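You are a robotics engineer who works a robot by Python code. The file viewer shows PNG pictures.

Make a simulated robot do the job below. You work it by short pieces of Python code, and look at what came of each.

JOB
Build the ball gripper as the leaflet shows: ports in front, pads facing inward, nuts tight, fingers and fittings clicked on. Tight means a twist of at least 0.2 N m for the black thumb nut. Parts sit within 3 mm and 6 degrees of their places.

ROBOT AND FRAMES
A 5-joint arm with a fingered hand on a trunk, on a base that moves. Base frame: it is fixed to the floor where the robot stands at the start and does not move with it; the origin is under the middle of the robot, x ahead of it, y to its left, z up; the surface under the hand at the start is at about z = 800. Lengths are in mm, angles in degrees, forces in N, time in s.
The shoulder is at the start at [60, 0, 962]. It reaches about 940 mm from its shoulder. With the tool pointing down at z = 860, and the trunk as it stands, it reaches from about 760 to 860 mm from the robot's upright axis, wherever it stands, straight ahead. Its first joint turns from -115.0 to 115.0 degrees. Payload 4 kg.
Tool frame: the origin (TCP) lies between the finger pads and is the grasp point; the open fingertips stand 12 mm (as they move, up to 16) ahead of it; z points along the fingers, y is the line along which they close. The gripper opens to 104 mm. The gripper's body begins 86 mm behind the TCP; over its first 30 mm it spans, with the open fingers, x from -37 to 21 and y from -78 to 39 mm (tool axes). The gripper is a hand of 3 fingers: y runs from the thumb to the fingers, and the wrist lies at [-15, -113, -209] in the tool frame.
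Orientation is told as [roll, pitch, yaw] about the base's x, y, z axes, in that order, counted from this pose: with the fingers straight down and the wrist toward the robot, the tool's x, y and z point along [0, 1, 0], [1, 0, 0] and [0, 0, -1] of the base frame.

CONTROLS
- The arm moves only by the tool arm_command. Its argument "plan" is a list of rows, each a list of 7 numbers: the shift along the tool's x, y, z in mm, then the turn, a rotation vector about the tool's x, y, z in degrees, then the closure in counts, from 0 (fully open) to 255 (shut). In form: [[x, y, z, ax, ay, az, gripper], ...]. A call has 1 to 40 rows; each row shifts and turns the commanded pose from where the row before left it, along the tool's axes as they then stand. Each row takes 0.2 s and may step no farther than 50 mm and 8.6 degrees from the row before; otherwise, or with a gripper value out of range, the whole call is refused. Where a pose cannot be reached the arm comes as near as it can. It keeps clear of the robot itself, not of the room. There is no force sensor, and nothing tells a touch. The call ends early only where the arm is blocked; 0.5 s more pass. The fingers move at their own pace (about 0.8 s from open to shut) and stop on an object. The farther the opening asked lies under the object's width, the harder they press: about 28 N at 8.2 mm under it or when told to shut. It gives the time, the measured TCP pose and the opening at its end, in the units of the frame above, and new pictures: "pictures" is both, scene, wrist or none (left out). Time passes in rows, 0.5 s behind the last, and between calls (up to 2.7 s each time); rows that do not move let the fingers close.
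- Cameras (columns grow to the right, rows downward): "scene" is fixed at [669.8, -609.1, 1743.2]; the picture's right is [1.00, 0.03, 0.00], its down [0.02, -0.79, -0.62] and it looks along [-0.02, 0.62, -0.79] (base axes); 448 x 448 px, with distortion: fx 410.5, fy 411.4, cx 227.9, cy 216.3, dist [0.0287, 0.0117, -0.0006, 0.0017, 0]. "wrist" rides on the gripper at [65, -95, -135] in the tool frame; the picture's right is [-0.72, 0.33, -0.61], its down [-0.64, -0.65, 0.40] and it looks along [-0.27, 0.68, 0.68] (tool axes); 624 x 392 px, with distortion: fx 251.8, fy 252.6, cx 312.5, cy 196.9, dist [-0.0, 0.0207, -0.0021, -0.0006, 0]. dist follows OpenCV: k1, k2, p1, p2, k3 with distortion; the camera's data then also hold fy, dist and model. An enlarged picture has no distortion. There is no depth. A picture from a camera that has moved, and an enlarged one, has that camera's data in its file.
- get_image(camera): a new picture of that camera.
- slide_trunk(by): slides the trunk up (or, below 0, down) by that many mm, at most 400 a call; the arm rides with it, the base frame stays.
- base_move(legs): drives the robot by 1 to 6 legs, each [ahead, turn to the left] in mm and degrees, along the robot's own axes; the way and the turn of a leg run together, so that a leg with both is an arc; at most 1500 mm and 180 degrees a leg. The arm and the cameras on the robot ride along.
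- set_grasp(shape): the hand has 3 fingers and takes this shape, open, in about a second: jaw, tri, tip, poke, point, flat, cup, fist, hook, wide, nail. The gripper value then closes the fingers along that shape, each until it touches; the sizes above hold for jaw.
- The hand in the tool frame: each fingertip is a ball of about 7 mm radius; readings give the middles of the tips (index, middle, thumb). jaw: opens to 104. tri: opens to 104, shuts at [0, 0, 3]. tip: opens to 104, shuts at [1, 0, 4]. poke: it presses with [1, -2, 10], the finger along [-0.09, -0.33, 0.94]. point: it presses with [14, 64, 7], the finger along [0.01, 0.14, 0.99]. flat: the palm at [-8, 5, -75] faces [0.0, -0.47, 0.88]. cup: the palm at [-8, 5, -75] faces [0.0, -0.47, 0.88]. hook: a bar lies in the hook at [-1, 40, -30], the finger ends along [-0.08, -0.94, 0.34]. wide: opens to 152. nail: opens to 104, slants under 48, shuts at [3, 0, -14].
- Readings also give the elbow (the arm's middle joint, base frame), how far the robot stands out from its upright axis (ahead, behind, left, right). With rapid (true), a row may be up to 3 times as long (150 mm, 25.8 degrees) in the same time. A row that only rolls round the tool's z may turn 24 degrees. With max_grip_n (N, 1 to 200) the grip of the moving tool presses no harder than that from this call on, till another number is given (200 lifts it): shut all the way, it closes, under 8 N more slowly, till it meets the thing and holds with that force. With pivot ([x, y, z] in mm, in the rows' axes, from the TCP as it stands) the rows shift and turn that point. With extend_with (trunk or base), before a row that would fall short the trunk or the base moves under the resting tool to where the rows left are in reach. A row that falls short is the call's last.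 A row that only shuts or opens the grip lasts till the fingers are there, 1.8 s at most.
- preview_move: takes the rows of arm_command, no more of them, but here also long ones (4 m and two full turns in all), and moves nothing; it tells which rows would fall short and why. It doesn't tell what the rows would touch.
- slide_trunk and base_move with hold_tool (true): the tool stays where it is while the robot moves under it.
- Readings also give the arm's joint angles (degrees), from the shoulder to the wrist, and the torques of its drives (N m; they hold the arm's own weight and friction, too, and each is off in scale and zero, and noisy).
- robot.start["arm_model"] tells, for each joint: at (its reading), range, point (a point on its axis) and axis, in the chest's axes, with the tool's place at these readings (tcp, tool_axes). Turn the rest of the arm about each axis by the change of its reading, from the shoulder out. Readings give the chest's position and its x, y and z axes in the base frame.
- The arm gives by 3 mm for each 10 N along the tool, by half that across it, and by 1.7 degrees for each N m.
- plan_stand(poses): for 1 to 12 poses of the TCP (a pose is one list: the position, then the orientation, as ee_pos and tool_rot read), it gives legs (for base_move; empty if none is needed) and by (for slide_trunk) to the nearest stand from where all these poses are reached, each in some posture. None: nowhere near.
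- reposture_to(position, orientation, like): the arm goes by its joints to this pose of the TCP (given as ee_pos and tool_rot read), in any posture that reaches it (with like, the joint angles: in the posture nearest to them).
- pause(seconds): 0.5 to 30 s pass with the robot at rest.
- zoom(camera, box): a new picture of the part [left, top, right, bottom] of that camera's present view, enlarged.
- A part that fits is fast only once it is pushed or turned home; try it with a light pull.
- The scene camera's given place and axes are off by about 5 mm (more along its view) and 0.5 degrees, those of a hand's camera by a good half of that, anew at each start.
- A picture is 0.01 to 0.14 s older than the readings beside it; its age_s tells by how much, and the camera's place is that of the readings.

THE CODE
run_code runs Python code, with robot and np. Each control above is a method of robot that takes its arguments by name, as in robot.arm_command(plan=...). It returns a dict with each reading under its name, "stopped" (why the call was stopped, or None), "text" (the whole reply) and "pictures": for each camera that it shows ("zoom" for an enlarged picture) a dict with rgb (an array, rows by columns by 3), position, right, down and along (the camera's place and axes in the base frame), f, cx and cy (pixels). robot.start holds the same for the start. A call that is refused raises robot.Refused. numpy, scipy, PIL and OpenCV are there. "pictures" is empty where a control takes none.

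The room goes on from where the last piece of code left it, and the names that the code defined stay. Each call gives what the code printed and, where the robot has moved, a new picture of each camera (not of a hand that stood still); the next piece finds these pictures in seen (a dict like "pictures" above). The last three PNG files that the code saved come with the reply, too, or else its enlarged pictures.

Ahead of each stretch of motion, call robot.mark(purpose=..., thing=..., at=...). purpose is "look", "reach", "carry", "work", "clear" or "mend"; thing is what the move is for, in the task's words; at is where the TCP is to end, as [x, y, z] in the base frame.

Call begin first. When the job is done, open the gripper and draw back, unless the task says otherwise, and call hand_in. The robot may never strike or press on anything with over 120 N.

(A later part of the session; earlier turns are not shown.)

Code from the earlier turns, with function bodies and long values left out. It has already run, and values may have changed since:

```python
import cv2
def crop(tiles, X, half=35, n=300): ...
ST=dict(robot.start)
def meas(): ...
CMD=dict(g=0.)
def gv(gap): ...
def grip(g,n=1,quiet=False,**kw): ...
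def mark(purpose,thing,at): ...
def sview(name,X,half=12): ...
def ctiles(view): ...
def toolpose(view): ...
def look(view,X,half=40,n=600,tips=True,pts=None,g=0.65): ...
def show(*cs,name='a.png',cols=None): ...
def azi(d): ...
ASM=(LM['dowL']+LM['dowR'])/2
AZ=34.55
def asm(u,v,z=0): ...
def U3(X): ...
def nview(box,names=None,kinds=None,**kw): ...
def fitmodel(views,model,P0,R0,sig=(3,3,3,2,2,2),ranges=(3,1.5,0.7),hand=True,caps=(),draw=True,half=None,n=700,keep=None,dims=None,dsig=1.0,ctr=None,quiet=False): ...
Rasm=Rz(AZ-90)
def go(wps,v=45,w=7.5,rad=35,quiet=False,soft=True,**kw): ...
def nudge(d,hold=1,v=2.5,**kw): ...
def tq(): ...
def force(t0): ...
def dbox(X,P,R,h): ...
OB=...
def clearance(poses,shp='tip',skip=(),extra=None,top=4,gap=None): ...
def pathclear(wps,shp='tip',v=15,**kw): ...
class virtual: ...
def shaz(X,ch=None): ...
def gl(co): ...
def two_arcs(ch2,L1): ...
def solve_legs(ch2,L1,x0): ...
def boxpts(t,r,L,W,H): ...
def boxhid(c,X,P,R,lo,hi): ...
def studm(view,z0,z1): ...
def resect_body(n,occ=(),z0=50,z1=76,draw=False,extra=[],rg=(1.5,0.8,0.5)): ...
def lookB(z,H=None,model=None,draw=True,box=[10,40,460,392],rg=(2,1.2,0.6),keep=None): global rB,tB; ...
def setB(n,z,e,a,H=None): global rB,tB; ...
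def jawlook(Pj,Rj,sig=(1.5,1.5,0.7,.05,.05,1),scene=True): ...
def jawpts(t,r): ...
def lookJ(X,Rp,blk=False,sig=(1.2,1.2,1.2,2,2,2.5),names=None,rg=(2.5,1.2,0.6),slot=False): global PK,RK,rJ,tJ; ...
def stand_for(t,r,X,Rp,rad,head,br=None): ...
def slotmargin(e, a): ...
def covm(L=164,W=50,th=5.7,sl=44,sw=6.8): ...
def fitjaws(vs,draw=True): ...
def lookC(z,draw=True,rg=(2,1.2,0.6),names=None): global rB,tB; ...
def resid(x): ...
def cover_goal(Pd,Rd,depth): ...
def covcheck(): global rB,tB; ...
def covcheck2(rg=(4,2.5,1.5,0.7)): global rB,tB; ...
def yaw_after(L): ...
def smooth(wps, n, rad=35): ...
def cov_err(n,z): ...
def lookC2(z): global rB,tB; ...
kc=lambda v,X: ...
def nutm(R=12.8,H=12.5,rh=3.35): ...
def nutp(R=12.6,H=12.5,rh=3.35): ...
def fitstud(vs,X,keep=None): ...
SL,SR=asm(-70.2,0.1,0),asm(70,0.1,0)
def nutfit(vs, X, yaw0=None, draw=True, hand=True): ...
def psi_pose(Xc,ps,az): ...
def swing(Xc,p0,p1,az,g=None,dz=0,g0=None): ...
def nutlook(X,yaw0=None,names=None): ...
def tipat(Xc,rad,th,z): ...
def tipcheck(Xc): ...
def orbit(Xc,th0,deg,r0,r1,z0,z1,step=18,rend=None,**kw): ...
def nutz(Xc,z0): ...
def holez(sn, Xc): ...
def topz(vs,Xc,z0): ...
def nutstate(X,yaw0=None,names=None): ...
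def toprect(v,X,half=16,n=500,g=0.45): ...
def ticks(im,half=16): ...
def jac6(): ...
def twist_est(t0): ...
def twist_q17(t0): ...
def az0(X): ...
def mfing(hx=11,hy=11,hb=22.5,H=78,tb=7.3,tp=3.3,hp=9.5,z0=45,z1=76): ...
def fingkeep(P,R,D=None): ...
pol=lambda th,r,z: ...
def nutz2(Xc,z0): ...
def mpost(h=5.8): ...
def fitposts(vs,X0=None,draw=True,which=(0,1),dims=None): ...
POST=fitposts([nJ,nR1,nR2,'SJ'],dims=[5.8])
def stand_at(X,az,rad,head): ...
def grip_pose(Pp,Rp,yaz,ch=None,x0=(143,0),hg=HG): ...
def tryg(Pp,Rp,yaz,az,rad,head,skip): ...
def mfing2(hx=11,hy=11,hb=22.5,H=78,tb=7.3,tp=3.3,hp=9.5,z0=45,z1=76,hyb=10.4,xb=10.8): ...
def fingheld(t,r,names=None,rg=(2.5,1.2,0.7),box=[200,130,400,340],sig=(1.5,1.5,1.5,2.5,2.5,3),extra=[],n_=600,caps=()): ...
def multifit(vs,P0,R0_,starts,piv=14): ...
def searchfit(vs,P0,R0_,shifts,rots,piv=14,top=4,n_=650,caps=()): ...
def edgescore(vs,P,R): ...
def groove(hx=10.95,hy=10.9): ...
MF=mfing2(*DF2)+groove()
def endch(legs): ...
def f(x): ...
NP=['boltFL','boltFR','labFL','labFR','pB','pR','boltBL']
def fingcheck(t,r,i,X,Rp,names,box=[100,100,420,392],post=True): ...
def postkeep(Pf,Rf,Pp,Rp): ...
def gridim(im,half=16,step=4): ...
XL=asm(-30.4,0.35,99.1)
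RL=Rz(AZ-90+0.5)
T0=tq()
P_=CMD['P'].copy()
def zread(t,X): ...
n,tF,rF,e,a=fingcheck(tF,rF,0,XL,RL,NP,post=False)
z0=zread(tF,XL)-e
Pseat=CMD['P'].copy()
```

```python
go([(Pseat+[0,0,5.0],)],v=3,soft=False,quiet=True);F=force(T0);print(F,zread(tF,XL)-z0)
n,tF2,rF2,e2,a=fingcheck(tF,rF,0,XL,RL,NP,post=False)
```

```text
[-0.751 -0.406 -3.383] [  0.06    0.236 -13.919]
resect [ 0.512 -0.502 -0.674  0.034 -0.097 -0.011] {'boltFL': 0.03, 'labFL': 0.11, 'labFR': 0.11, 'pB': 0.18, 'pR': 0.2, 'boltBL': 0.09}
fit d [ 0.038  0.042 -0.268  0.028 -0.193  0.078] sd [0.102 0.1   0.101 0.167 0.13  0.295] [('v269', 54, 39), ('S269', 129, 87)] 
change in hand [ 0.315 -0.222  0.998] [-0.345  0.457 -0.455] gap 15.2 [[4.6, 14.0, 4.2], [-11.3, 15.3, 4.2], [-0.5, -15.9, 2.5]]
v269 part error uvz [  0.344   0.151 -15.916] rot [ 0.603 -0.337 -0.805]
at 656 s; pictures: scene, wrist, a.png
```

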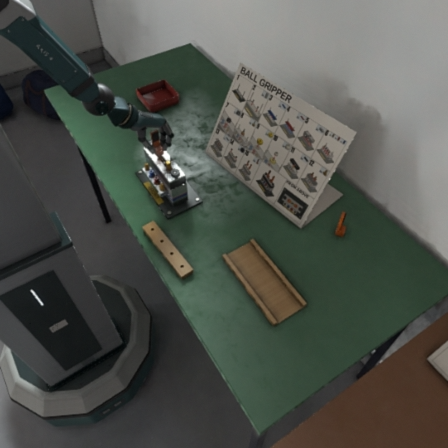

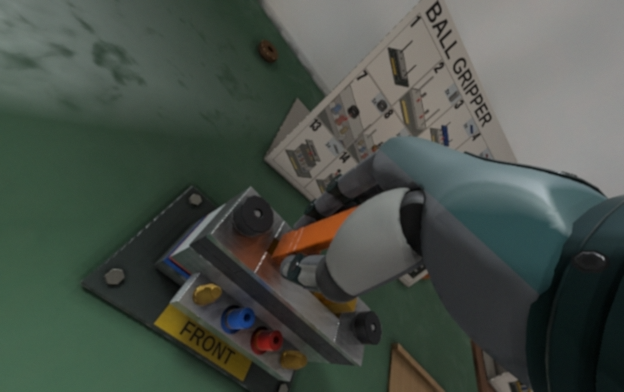

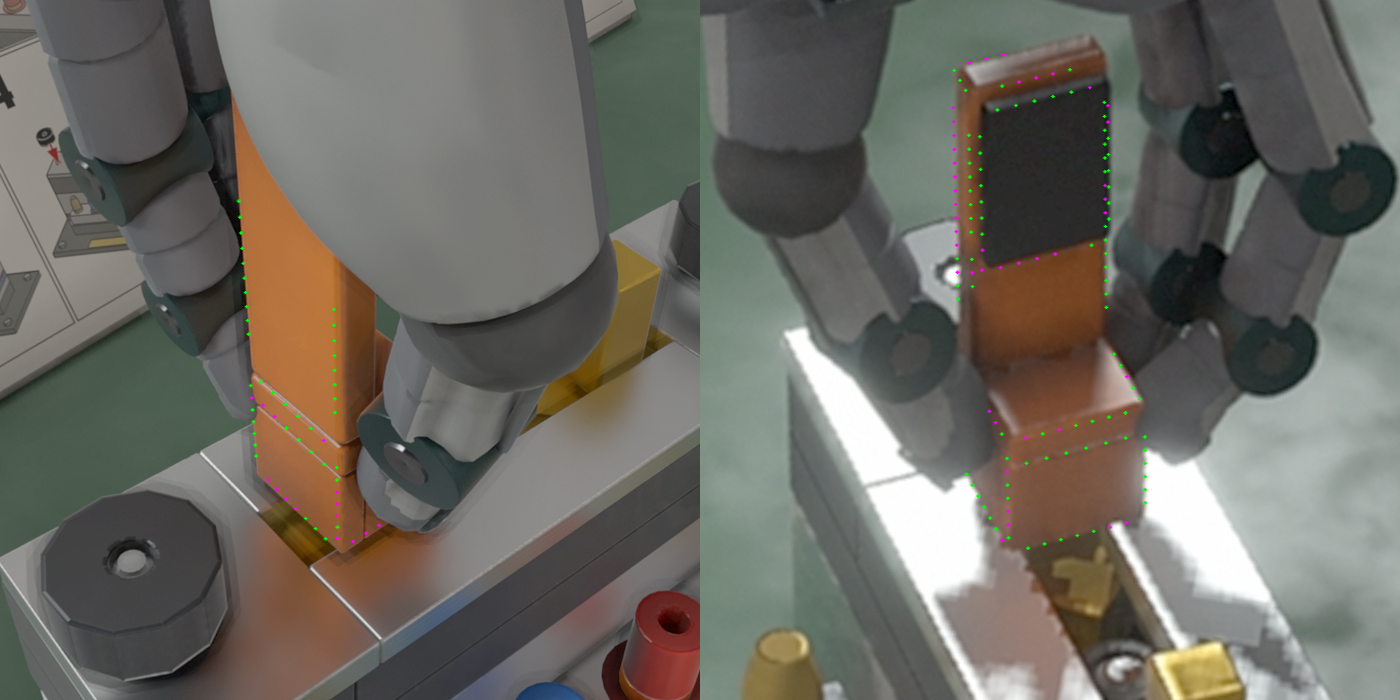

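```python
nudge(np.array([0,0,1.6]),hold=0);F=force(T0);print(F,zread(tF,XL)-z0)
n,tF2,rF2,e2,a=fingcheck(tF2,rF2,0,XL,RL,NP,post=False)
```

```text
[-0.4    1.693 -2.212] [ -0.069  -1.067 -10.711]
resect [ 0.765 -0.461 -0.306  0.053 -0.101 -0.008] {'boltFL': 0.04, 'labFL': 0.09, 'labFR': 0.1, 'pB': 0.14, 'pR': 0.17, 'boltBL': 0.15}
fit d [ 0.097 -0.109  0.113 -0.139 -0.178 -0.117] sd [0.116 0.114 0.108 0.18  0.148 0.303] [('v270', 52, 36), ('S270', 127, 88)] 
change in hand [-0.307  0.219 -0.586] [-0.303 -0.126 -0.015] gap 15.2 [[4.6, 14.0, 4.2], [-11.3, 15.3, 4.2], [-0.5, -15.9, 2.5]]
v270 part error uvz [  0.708  -0.284 -11.945] rot [ 1.022 -0.557 -0.768]
at 657 s; pictures: scene, wrist, a.png
```

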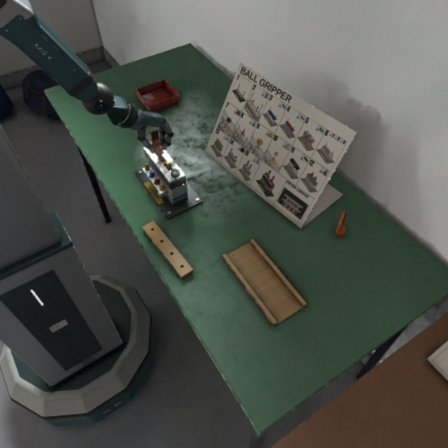

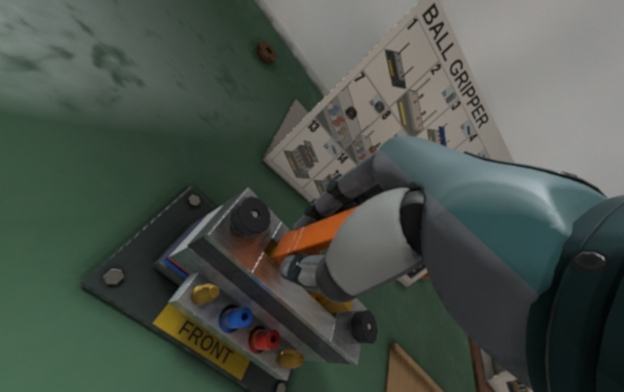

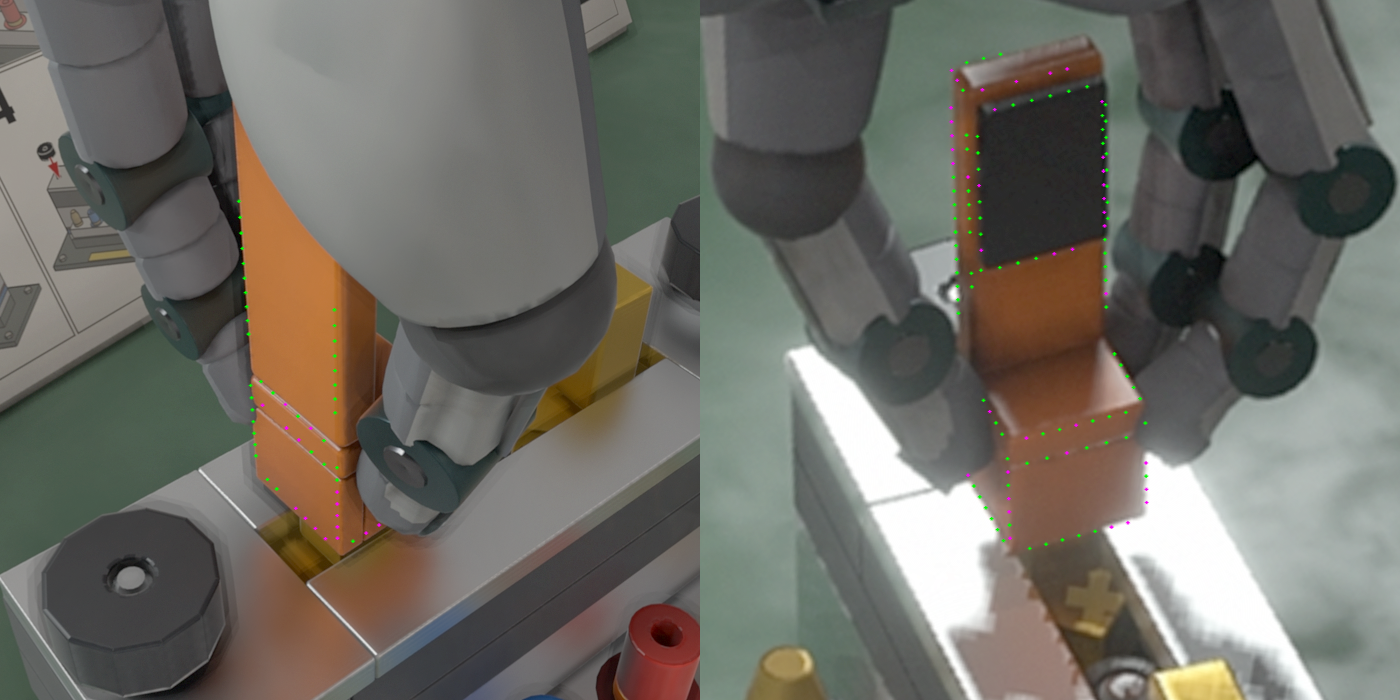

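```python
tF,rF=tF2,rF2
mark('mend','first orange finger',CMD['P']+[0,0,13])
go([(CMD['P']+Rasm@[-0.5,0.3,12.8],)],v=3,soft=False,quiet=True);print(force(T0));Tup=tq()
n,tF,rF,e,a=fingcheck(tF,rF,0,XL,RL,NP)
Pt,Rt=toolpose(n);Pq,Rq=Pt+Rt@tF,Rt@rF
Pp,Rp=fitmodel([n,'S'+n[1:]],mpost(5.75),XL,POST[0][1],sig=(1.2,1.2,0.1,.2,.2,1),ranges=(1.5,0.8,0.5),keep=postkeep(Pq,Rq,XL,POST[0][1]),hand=False,draw=False);print('post',Rasm.T@(Pp-XL),azi(Rasm.T@Rp[:,0]))
```

```text
[ 0.359  0.681 -1.158]
resect [ 0.1    0.512 -0.247  0.067 -0.087 -0.038] {'boltFL': 0.03, 'labFL': 0.09, 'labFR': 0.1, 'pB': 0.19, 'pR': 0.19, 'boltBL': 0.15}
fit d [-0.144 -0.058  0.119 -0.036  0.258  1.087] sd [0.12  0.112 0.102 0.178 0.18  0.345] [('v271', 53, 39), ('S271', 111, 65)] 
change in hand [ 0.936 -0.837 -1.021] [ 0.947  1.207 -3.896] gap 15.2 [[6.0, 14.3, 4.5], [-11.3, 15.3, 4.2], [-0.5, -15.9, 2.5]]
v271 part error uvz [-1.447 -2.193  1.775] rot [-0.45   0.59   3.094]
fit d [-0.13  -0.198  0.    -0.003 -0.007 -0.277] sd [0.121 0.135 0.1   0.199 0.198 0.759] [('v271', 10, 8), ('S271', 18, 17)] 
post [ 0.089 -0.22   0.   ] 0.22304156196223837
at 659 s; pictures: scene, wrist, a.png, b.png
```

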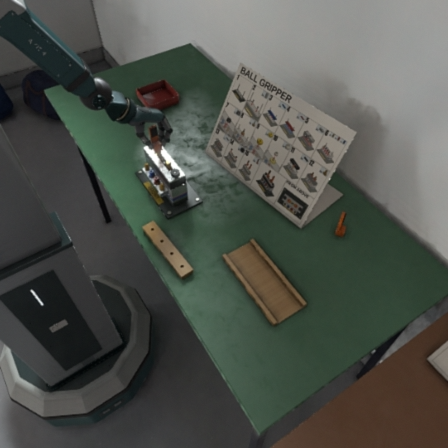

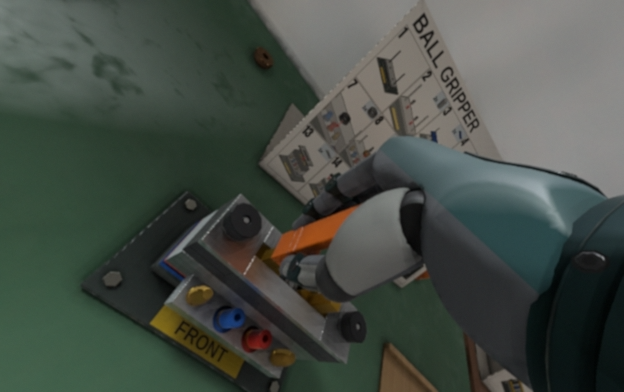

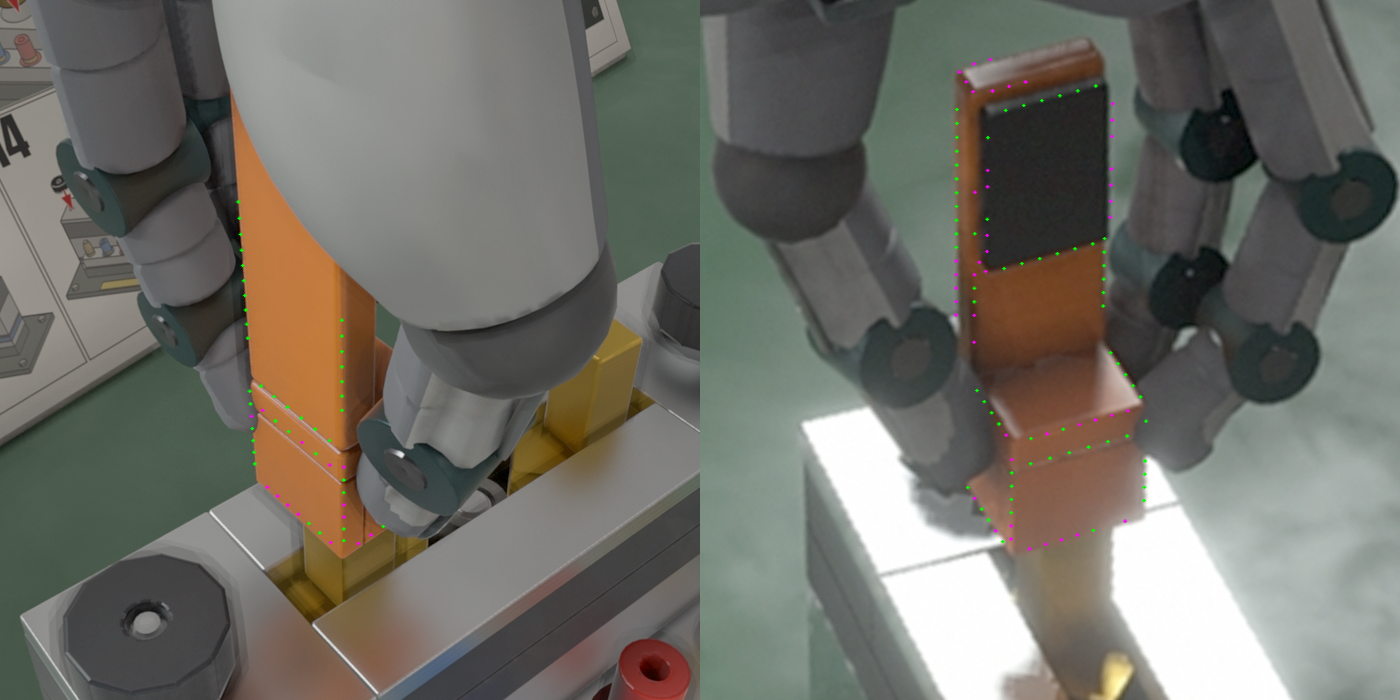

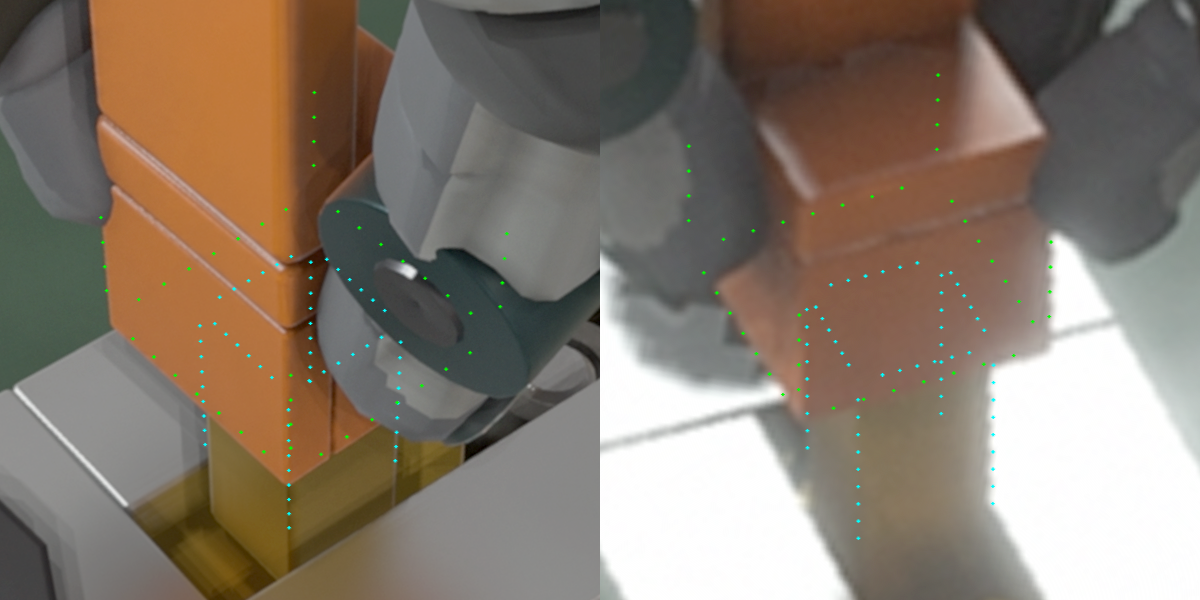

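```python
nudge(Rasm@np.array([0.8,1.1,-0.9]))
n,tF,rF,e,a=fingcheck(tF,rF,0,XL,RL,NP);print(force(T0))
```

```text
resect [-0.184 -0.57  -0.906  0.021 -0.073 -0.005] {'boltFL': 0.03, 'labFL': 0.1, 'labFR': 0.07, 'pB': 0.15, 'pR': 0.16, 'boltBL': 0.09}
fit d [-0.031 -0.107  0.062 -0.151  0.142  0.111] sd [0.129 0.115 0.107 0.183 0.196 0.351] [('v272', 51, 39), ('S272', 107, 63)] 
change in hand [-0.06   0.08   0.097] [ 0.124  0.092 -0.323] gap 15.2 [[6.0, 14.3, 4.5], [-11.3, 15.3, 4.2], [-0.5, -15.9, 2.5]]
v272 part error uvz [-0.385 -0.687  0.497] rot [-0.618  0.592  3.349]
[-0.02   1.162 -2.424]
at 659 s; pictures: scene, wrist, a.png, b.png
```

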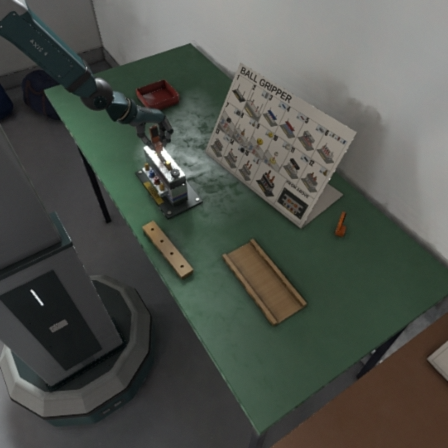

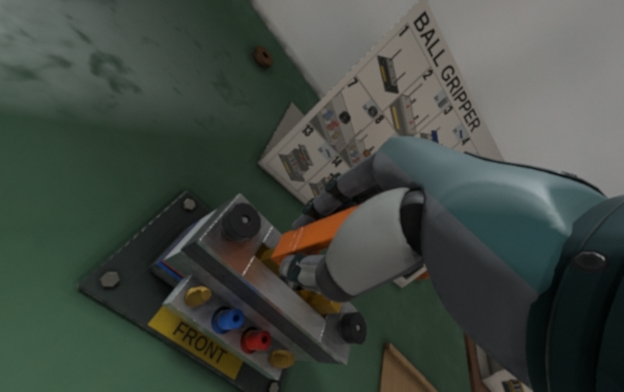

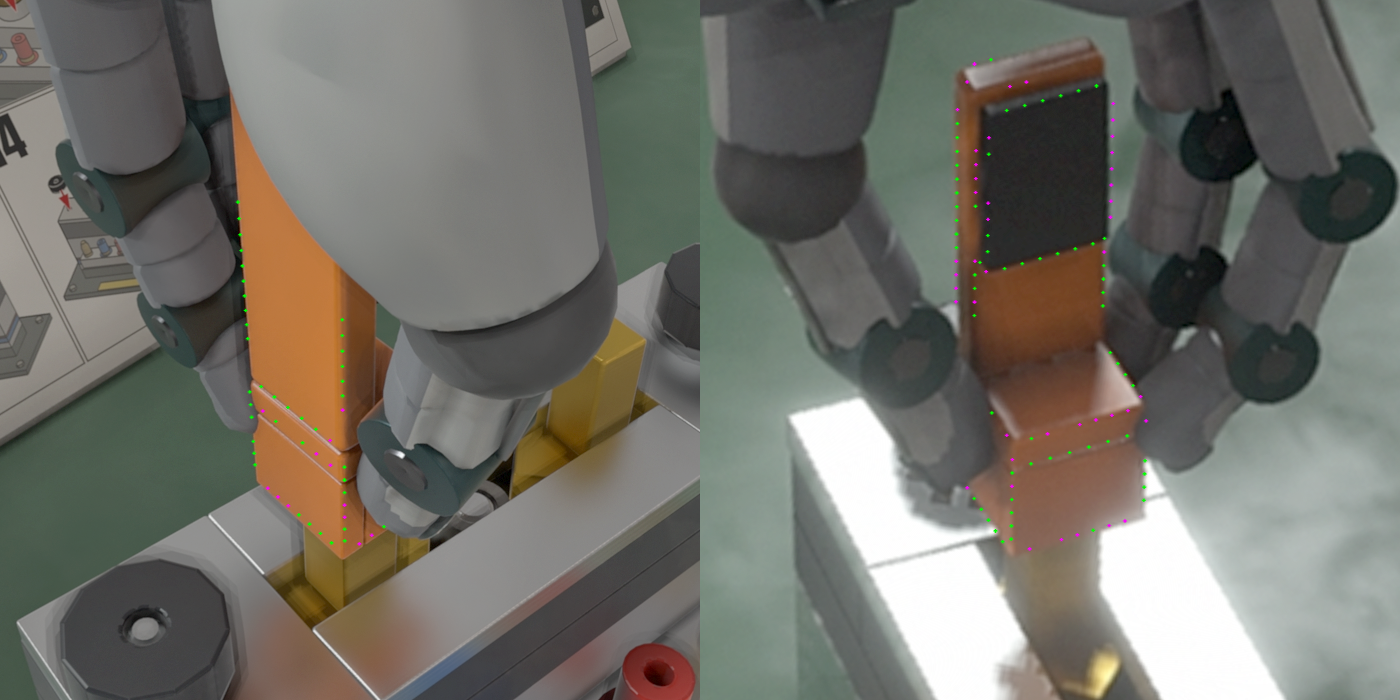

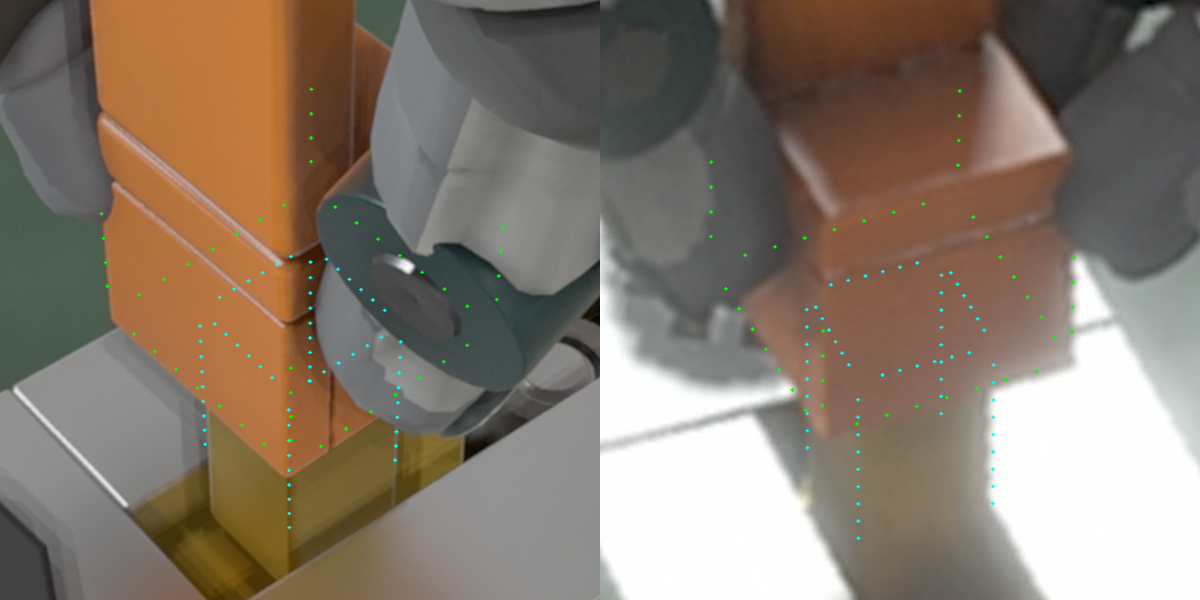

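```python
mark('work','first orange finger',CMD['P']-[0,0,18])
T0=(tq()+Tup)/2
go([(CMD['P']+Rasm@[-0.1,0,-5],)],v=1.3,quiet=True);F=force(T0);print(F)
if F[2]<3.5:
    go([(CMD['P']+Rasm@[-0.3,0,-11.0],)],v=2.5,quiet=True);print(force(T0))
n,tF,rF,e,a=fingcheck(tF,rF,0,XL,RL,NP,post=False);print(CMD['P']-Pseat)
```

```text
[-1.003 -1.638  1.365]
[ 1.9   -3.402  4.362]
resect [ 0.453 -0.283 -0.811  0.042 -0.092  0.006] {'boltFL': 0.03, 'labFL': 0.13, 'labFR': 0.11, 'pB': 0.15, 'pR': 0.18, 'boltBL': 0.07}
fit d [-0.072  0.075  0.051  0.106  0.227 -0.01 ] sd [0.118 0.121 0.108 0.187 0.147 0.318] [('v273', 53, 41), ('S273', 112, 75)] 
change in hand [ 0.665 -0.395  0.029] [ 0.503 -0.593 -0.031] gap 15.4 [[7.1, 14.0, 3.8], [-11.2, 15.1, 3.6], [0.6, -15.5, 3.4]]
v273 part error uvz [ -1.841   0.019 -14.465] rot [-1.133  0.068  3.314]
[1.096 0.876 2.5  ]
at 662 s; pictures: scene, wrist, a.png
```

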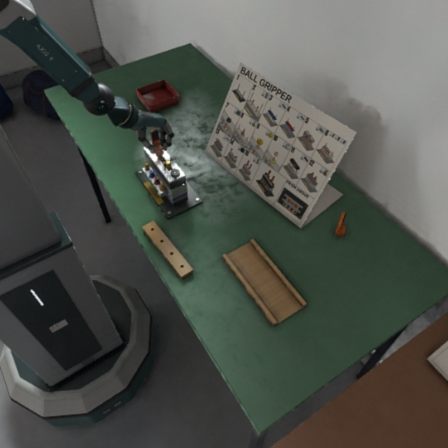

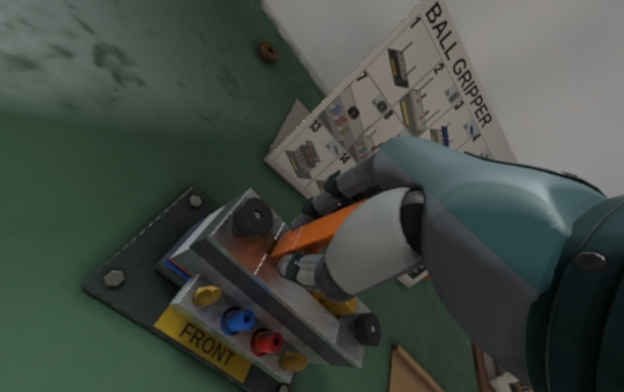

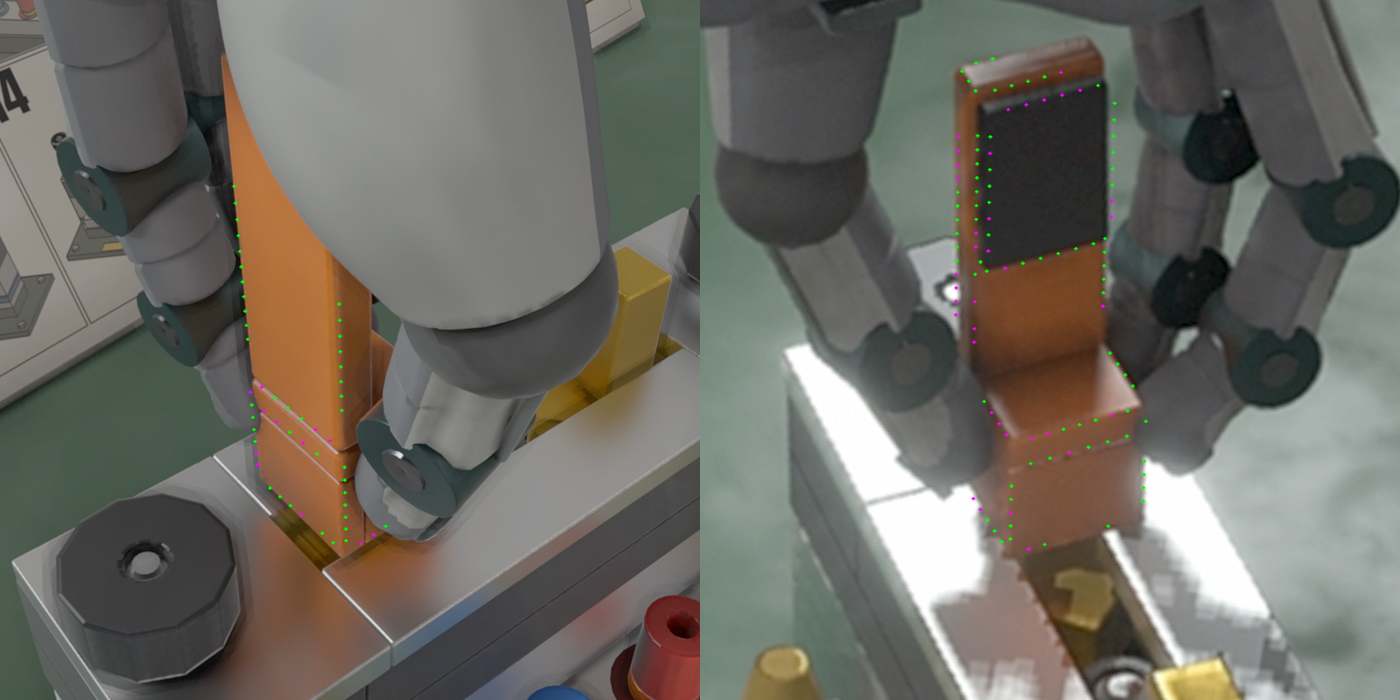

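```python
log=[]
for i,d in enumerate(([0.3,-0.8,-3],[0,0,-3],[0,0,-3],[0,0,-3])):
    nudge(Rasm@np.array(d,float),hold=0);F=force(T0);print('>>',round(CMD['P'][2]-Pseat[2],1),F)
    n,tF,rF,e,a=fingcheck(tF,rF,0,XL,RL,NP,post=False);log.append((n,F,e))
    if F[2]>20:break
X=XL+[0,0,10]
show(*[look('S'+v[1:],X,36,400,tips=False) for v in ['v267','v268','v269']+[l[0] for l in log]],cols=4,name='b.png')
```

```text
>> -0.5 [-1.598 -2.554  7.711]
resect [ 0.111  0.173 -0.525  0.05  -0.082  0.029] {'boltFL': 0.02, 'labFL': 0.1, 'labFR': 0.13, 'pB': 0.14, 'pR': 0.14, 'boltBL': 0.11}
fit d [-0.041 -0.028  0.223 -0.038  0.207  0.021] sd [0.115 0.116 0.102 0.185 0.15  0.332] [('v274', 51, 38), ('S274', 110, 75)] 
change in hand [ 0.147 -0.136 -0.888] [0.121 0.842 0.132] gap 15.4 [[7.1, 14.0, 3.8], [-11.2, 15.1, 3.6], [0.6, -15.5, 3.4]]
v274 part error uvz [ -1.487  -0.515 -15.037] rot [-1.181  0.872  3.158]
>> -3.5 [ 0.912 -4.642 12.941]
resect [-0.343 -0.494 -0.521  0.043 -0.073  0.014] {'boltFL': 0.02, 'labFL': 0.07, 'labFR': 0.12, 'pB': 0.14, 'pR': 0.14, 'boltBL': 0.13}
fit d [-0.007  0.115  0.067  0.169  0.037 -0.049] sd [0.125 0.131 0.102 0.198 0.177 0.357] [('v275', 52, 34), ('S275', 103, 64)] 
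change in hand [-0.053  0.268 -0.234] [-0.536 -0.381  2.073] gap 15.4 [[7.1, 14.0, 3.8], [-11.2, 15.1, 3.6], [0.6, -17.1, 3.2]]
v275 part error uvz [ -1.647  -0.111 -15.321] rot [-0.305  0.609  1.172]
>> -6.5 [-2.217 -1.873 14.986]
resect [ 0.386  0.133 -0.482  0.085 -0.088 -0.041] {'boltFL': 0.05, 'labFL': 0.12, 'labFR': 0.09, 'pB': 0.16, 'pR': 0.19, 'boltBL': 0.11}
fit d [-0.104 -0.027  0.182 -0.091  0.517  0.198] sd [0.126 0.106 0.11  0.173 0.173 0.327] [('v276', 51, 38), ('S276', 119, 65)] 
change in hand [-0.214 -0.071 -0.246] [ 0.483 -0.157 -0.247] gap 15.8 [[7.1, 14.0, 3.8], [-11.2, 15.1, 3.6], [1.4, -16.6, 2.8]]
v276 part error uvz [ -1.396  -0.212 -15.402] rot [-0.699  0.397  1.335]
>> -9.5 [ 1.271 -4.56  21.727]
resect [ 0.115  0.272 -0.274  0.055 -0.081 -0.028] {'boltFL': 0.06, 'labFL': 0.12, 'labFR': 0.11, 'pB': 0.15, 'pR': 0.17, 'boltBL': 0.08}
fit d [ 0.297 -0.044 -0.035  0.019 -0.533 -0.17 ] sd [0.122 0.109 0.107 0.191 0.168 0.33 ] [('v277', 51, 38), ('S277', 106, 68)] 
change in hand [-0.905  0.608 -0.151] [-0.736 -0.723  0.334] gap 16.9 [[7.1, 14.0, 3.8], [-11.2, 15.1, 3.6], [0.7, -16.0, 1.9]]
v277 part error uvz [ -1.013   0.225 -15.831] rot [ 0.266 -0.231  1.082]
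at 665 s; pictures: scene, wrist, a.png, b.png
```

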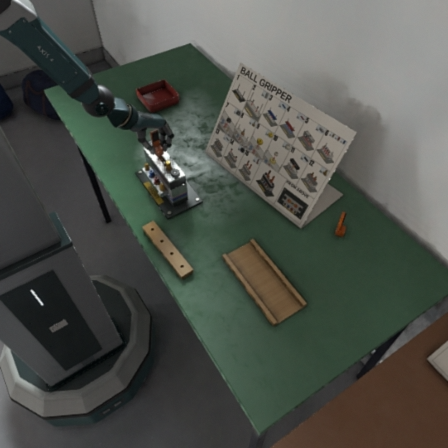

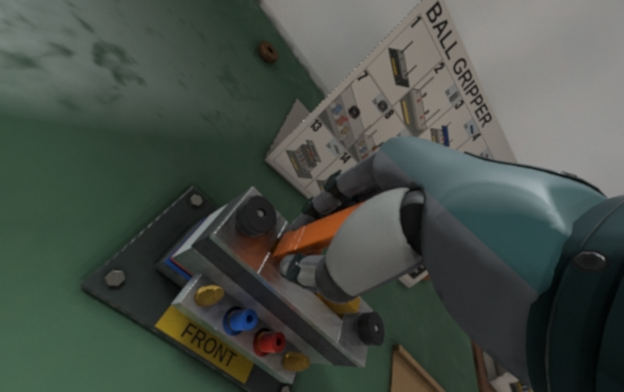

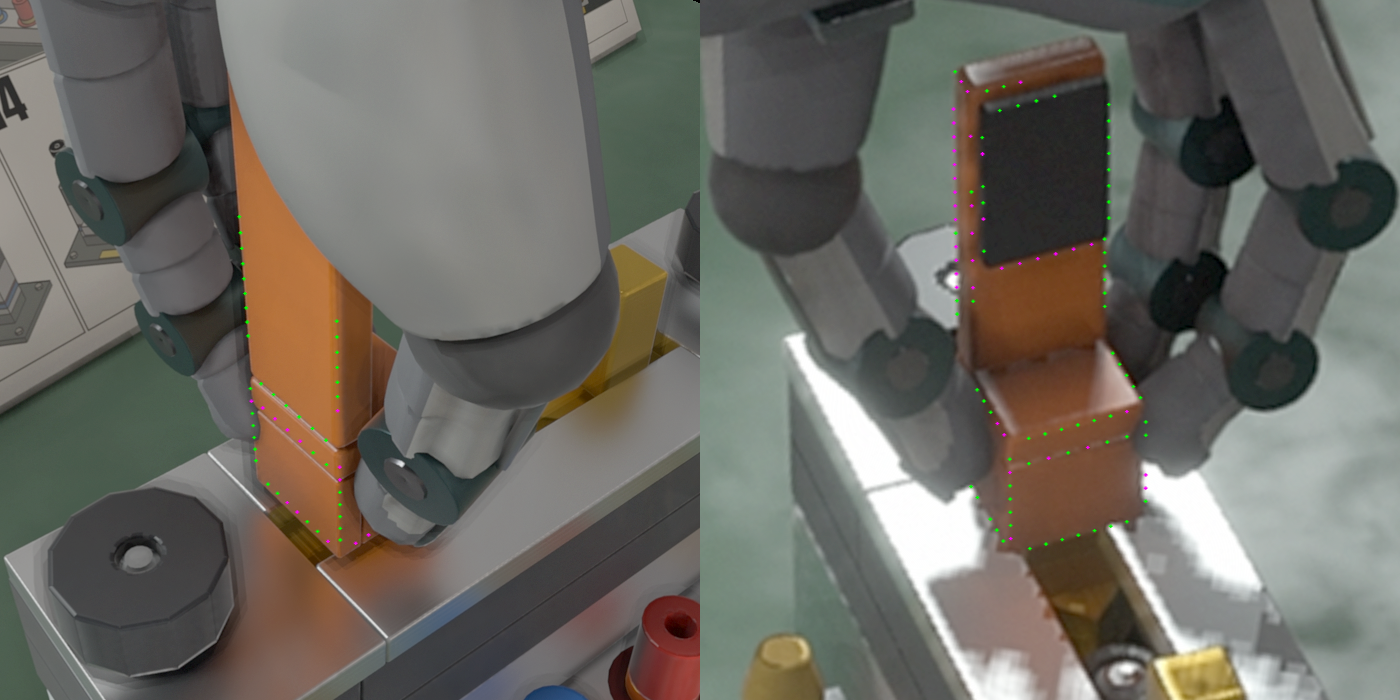

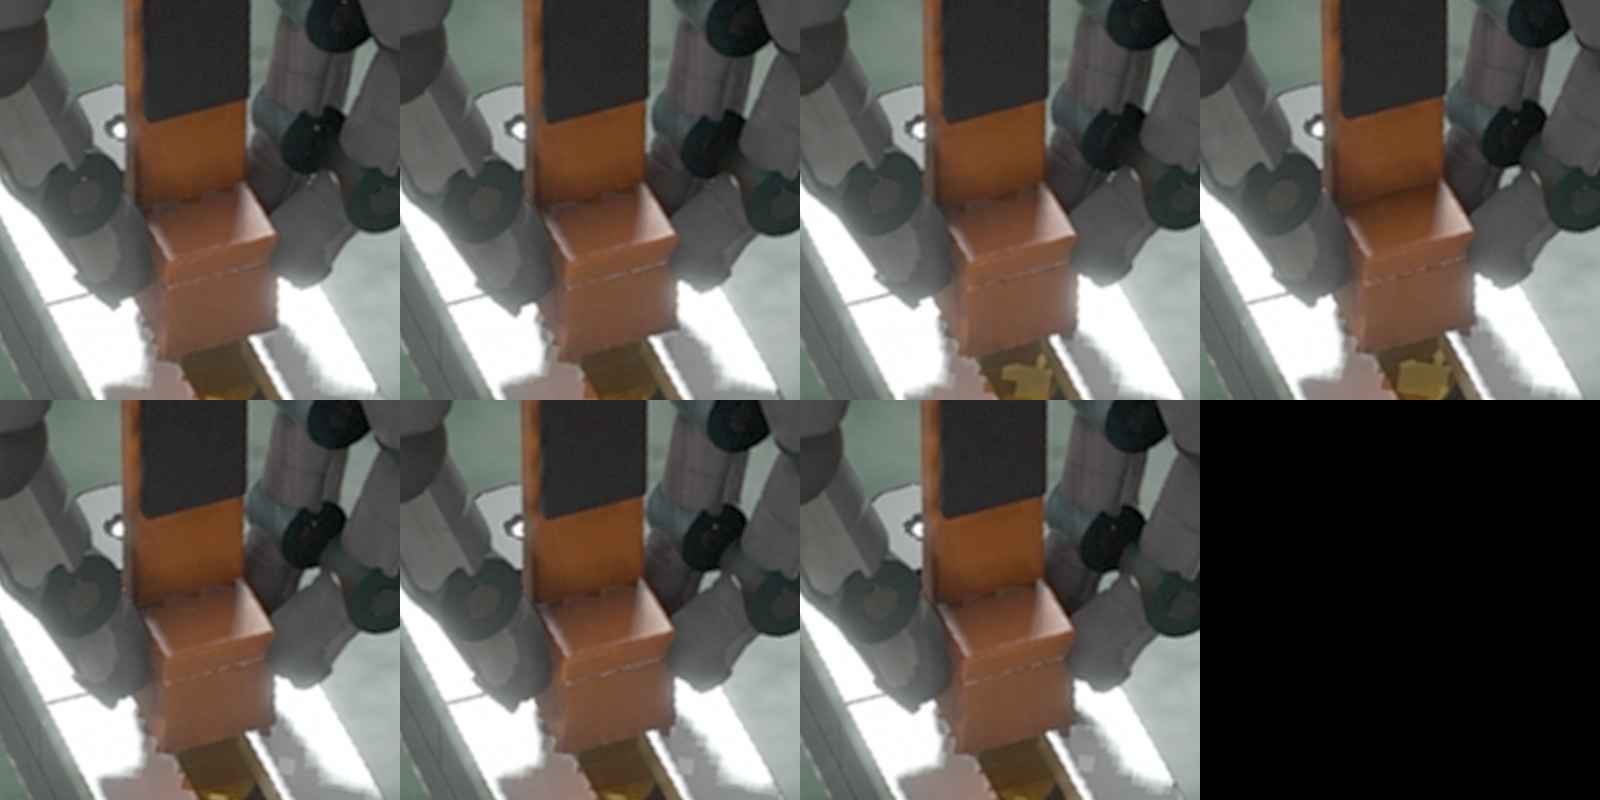

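```python
tFp=tF.copy();ePress=e.copy();Pp_=toolpose(n)[0]
Pt_=CMD['P'].copy();Pt_[2]=Pseat[2]+3.9
go([(Pt_+Rasm@[0,0.5,0],)],v=3,soft=False,quiet=True);F=force(T0);print(F,meas()[0]-CMD['P'])
n,tF,rF,e,a=fingcheck(tF,rF,0,XL,RL,NP,post=False);print('tool rose',toolpose(n)[0][2]-Pp_[2],'tool - cmd',toolpose(n)[0]-CMD['P'])
for v in('v265','v266','v267','v268','v269','v270','v271','v272','v273','v274','v277',n):print(v,round(toolpose(v)[0][2]-Pseat[2],2),end='; ')
show(*[look('S'+v[1:],X,36,500,tips=False) for v in ['v277',n]],name='b.png')
```

```text
[-0.181 -1.598 -1.805] [-0.345 -1.765 -0.68 ]
resect [-0.221 -0.366 -0.491  0.05  -0.077 -0.01 ] {'boltFL': 0.02, 'labFL': 0.11, 'labFR': 0.11, 'pB': 0.17, 'pR': 0.19, 'boltBL': 0.11}
fit d [ 0.069  0.095 -0.139  0.165 -0.233 -0.212] sd [0.112 0.115 0.107 0.187 0.154 0.305] [('v278', 54, 38), ('S278', 123, 71)] 
change in hand [ 0.823 -0.025  1.808] [-0.299  0.086  1.65 ] gap 16.0 [[7.1, 14.0, 3.8], [-11.2, 15.1, 3.6], [1.0, -16.2, 1.8]]
v278 part error uvz [ -0.809   0.087 -15.105] rot [ 0.268 -0.095 -0.541]
tool rose 2.6083520116213776 tool - cmd [-0.999 -1.526 -1.69 ]
v265 19.16; v266 15.52; v267 1.19; v268 0.47; v269 2.44; v270 5.78; v271 18.65; v272 17.45; v273 2.62; v274 1.2; v277 -0.4; v278 2.21;
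at 666 s; pictures: scene, wrist, a.png, b.png
```

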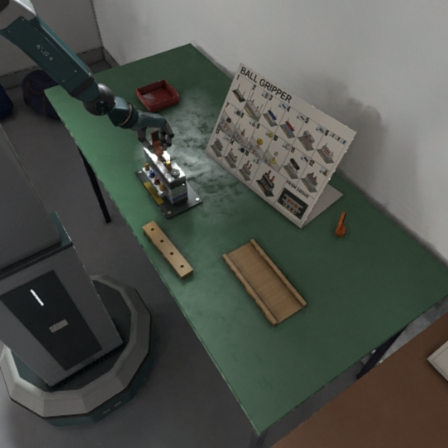

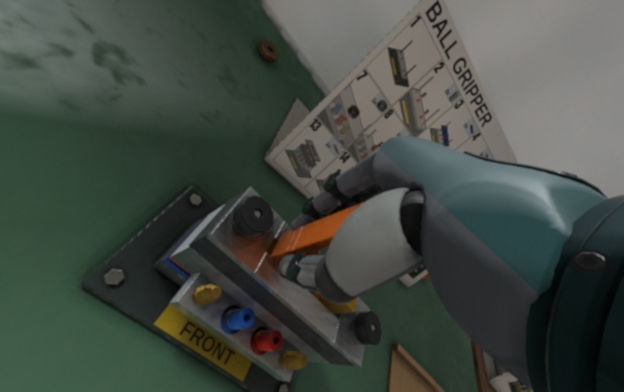

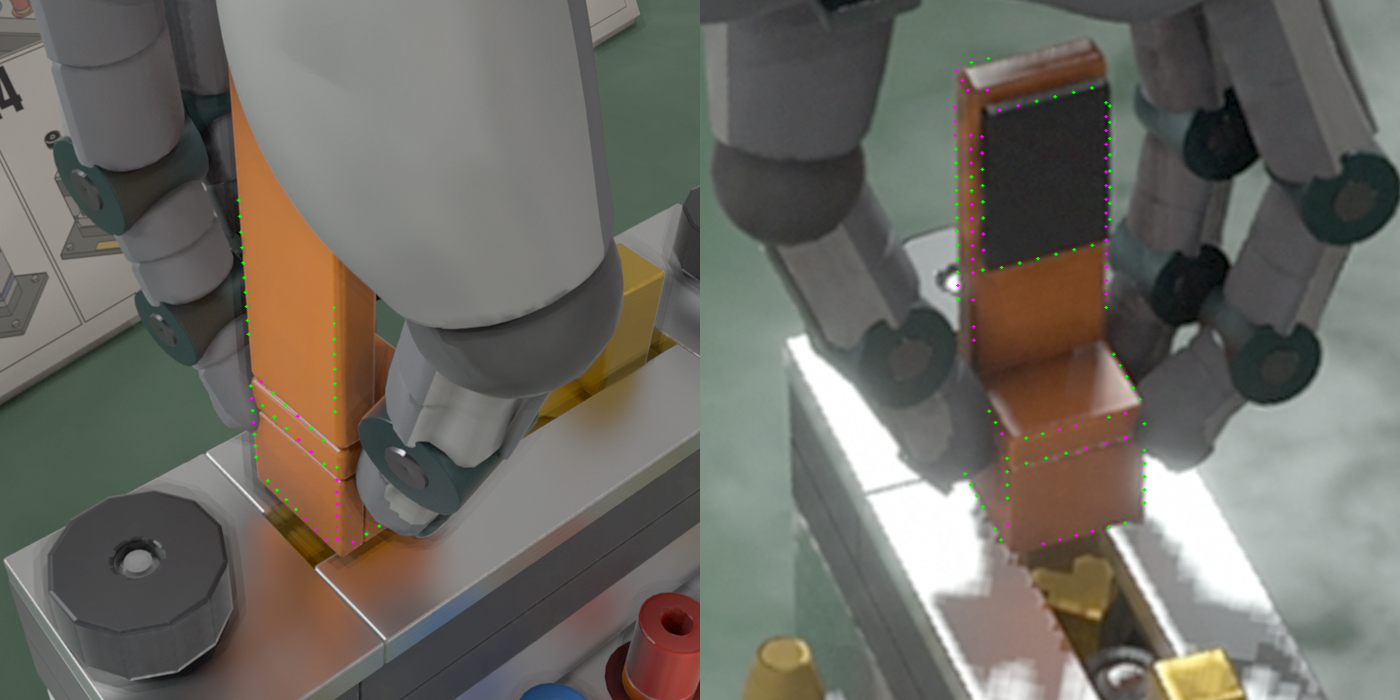

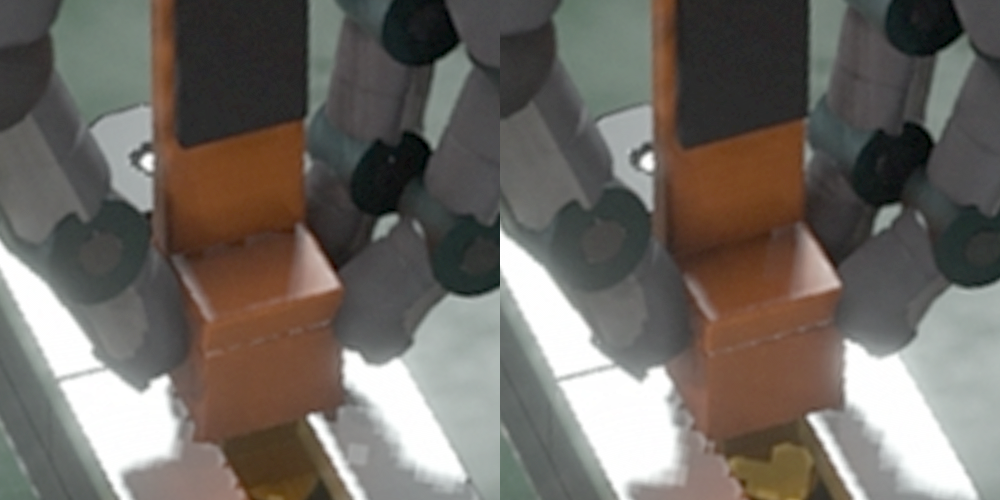

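```python
def shift_between(va,vb,Xs,half=5,n_=120,srch=3):
    # image shift (mm, right/down) of the patches about the points Xs from view va to view vb
    out=[]
    for X_ in Xs:
        ca=crop(ctiles(va),X_,half,n_);cb=crop(ctiles(vb),X_,half+srch,int(n_*(half+srch)/half))
        g=lambda im:cv2.GaussianBlur(np.sqrt(im.astype(np.float32)),(0,0),1.5)
        r=cv2.matchTemplate(g(cb['rgb']),g(ca['rgb']),cv2.TM_CCOEFF_NORMED);j,i=np.unravel_index(r.argmax(),r.shape);k=2*half/n_
        out.append(((i-(r.shape[1]-1)/2)*k,(j-(r.shape[0]-1)/2)*k,r.max(),ca['right'],ca['down']))
    return out
Pf=XL+[0,0,-16.2];Rf=RL
def dpose(va,vb,Pf,Rf,Ws,Ss,refs=None):
    A=[];b=[]
    w=shift_between(va,vb,[Pf+Rf@np.array(p,float) for p in Ws],half=3.5);s=shift_between('S'+va[1:],'S'+vb[1:],[Pf+Rf@np.array(p,float) for p in Ss],half=4.5)
    r=shift_between(va,vb,refs,half=3.5);r0=np.median([[x[0],x[1]] for x in r],0)
    for x in w:A+=[x[3],x[4]];b+=[x[0]-r0[0],x[1]-r0[1]]
    for x in s:A+=[x[3],x[4]];b+=[x[0],x[1]]
    d=np.linalg.lstsq(np.array(A),np.array(b),rcond=None)[0];print(va,vb,'d uvz',Rasm.T@d,'res',np.abs(np.array(A)@d-b).max().round(2),'ref',np.round([[x[0],x[1]] for x in r],2).tolist())
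Ws=[(-11,-11,0),(-11,-11,19.5)];Ss=[(-1,-10,45.5),(11,-11,19),(-1,10,45.5)]
refs=[asm(-49,-8,79.3),SL+[0,0,93.6]]
for va,vb in(('v267','v268'),('v268','v269'),('v267','v273'),('v267','v274'),('v268','v276'),('v268','v277'),('v269','v278'),('v277','v278')):dpose(va,vb,Pf,Rf,Ws,Ss,refs)
show(*[look(v,XL+[0,0,-16],22,600,tips=False) for v in('v269','v278')],name='b.png')
```

```text
v267 v268 d uvz [ 0.159 -0.1   -0.122] res 0.21 ref [[-0.12, -0.12], [-0.12, -0.12]]
v268 v269 d uvz [ 0.366 -0.255  0.762] res 0.22 ref [[0.0, -0.06], [0.06, -0.06]]
v267 v273 d uvz [-1.013  0.018  0.816] res 1.17 ref [[-0.18, -0.06], [-0.18, -0.06]]
v267 v274 d uvz [-0.939 -0.127  0.035] res 0.27 ref [[-0.12, -0.12], [-0.06, -0.06]]
v268 v276 d uvz [-1.053 -0.12   0.029] res 0.34 ref [[-0.18, -0.06], [-0.12, 0.0]]
v268 v277 d uvz [-1.077 -0.091 -0.008] res 0.41 ref [[-0.06, -0.06], [0.0, 0.0]]
v269 v278 d uvz [-0.967 -0.012  0.011] res 0.37 ref [[-0.12, -0.06], [-0.06, 0.06]]
v277 v278 d uvz [ 0.424 -0.08   0.91 ] res 0.56 ref [[-0.06, -0.06], [0.0, -0.06]]
at 666 s; pictures: b.png
```

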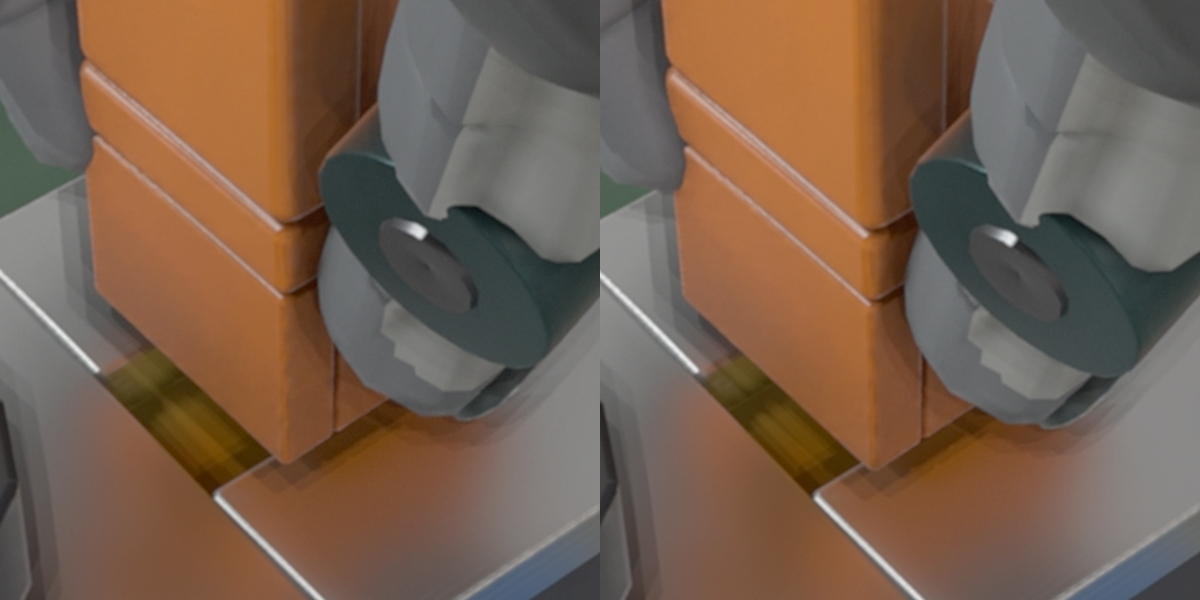

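```python
PFL=XL+Rasm@[-0.9,0,-16.6];RFL=RL
OB['fingL']=(PFL+RFL@[-5.9,0,50],RFL,np.array([5.1,11,28.]));OB['fingLb']=(PFL+RFL@[0,0,11],RFL,np.array([11,11,11.]))
OB.pop('fingB',None);OB.pop('fingBb',None)
Pc=CMD['P']+[0,0,92]
mark('clear','first orange finger',Pc)
go([(CMD['P']+Rasm@[0,0.3,-2.2],)],v=2.5,quiet=True)
grip(gv(44),quiet=True);print(ST['finger_gap'],ST['fingertips'])
pathclear([(Pc,)],'jaw',gap=44)
go([(Pc,)],v=28)
nL=nview([100,100,420,392],NP);sview('SfL',[PFL,PFL+[0,0,77],POST[1][0]],20)
PFL,RFL=fitmodel([nL,'SfL'],MF,PFL,RFL,sig=(1,1,1,1.5,1.5,2),ranges=(1.5,0.8,0.5),keep=fingkeep(PFL,RFL),n=650)
print(Rasm.T@(PFL-ASM),'axis',Rasm.T@RFL[:,2],'pad az',azi(RFL[:,0])-AZ)
```

```text
44.5 [[6.4, 28.6, 4.3], [-11.9, 28.2, 4.2], [-0.6, -29.4, 2.9]]
clearance [('fingL', (7.0, 'thumb')), ('fingLb', (7.0, 'thumb')), ('postL', (12.3, 'thumb')), ('stack', (17.2, 'thumb'))]
t 669.3 P [ 448.8  273.  1029. ] uv [ 29.674 524.471] P-cmd [-0.445 -1.065 -1.48 ] rot err [-0.163 -0.015  0.076] gap 44.5 tips [[6.4, 28.6, 4.3], [-11.9, 28.2, 4.2], [-0.6, -29.4, 2.9]] stop None
resect [-0.182  0.243 -0.023  0.034 -0.086  0.023] {'boltFR': 0.19, 'labFL': 0.02, 'labFR': 0.09, 'pB': 0.16, 'pR': 0.16, 'boltBL': 0.11}
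fit d [ 0.022  0.164  0.048 -0.041 -0.375 -0.425] sd [0.08  0.072 0.074 0.086 0.1   0.245] [('v279', 138, 119), ('SfL', 144, 99)] 
[-31.423   0.461  82.548] axis [-0.004 -0.005  1.   ] pad az -89.92541983276526
at 669 s; pictures: scene, wrist, a.png
```

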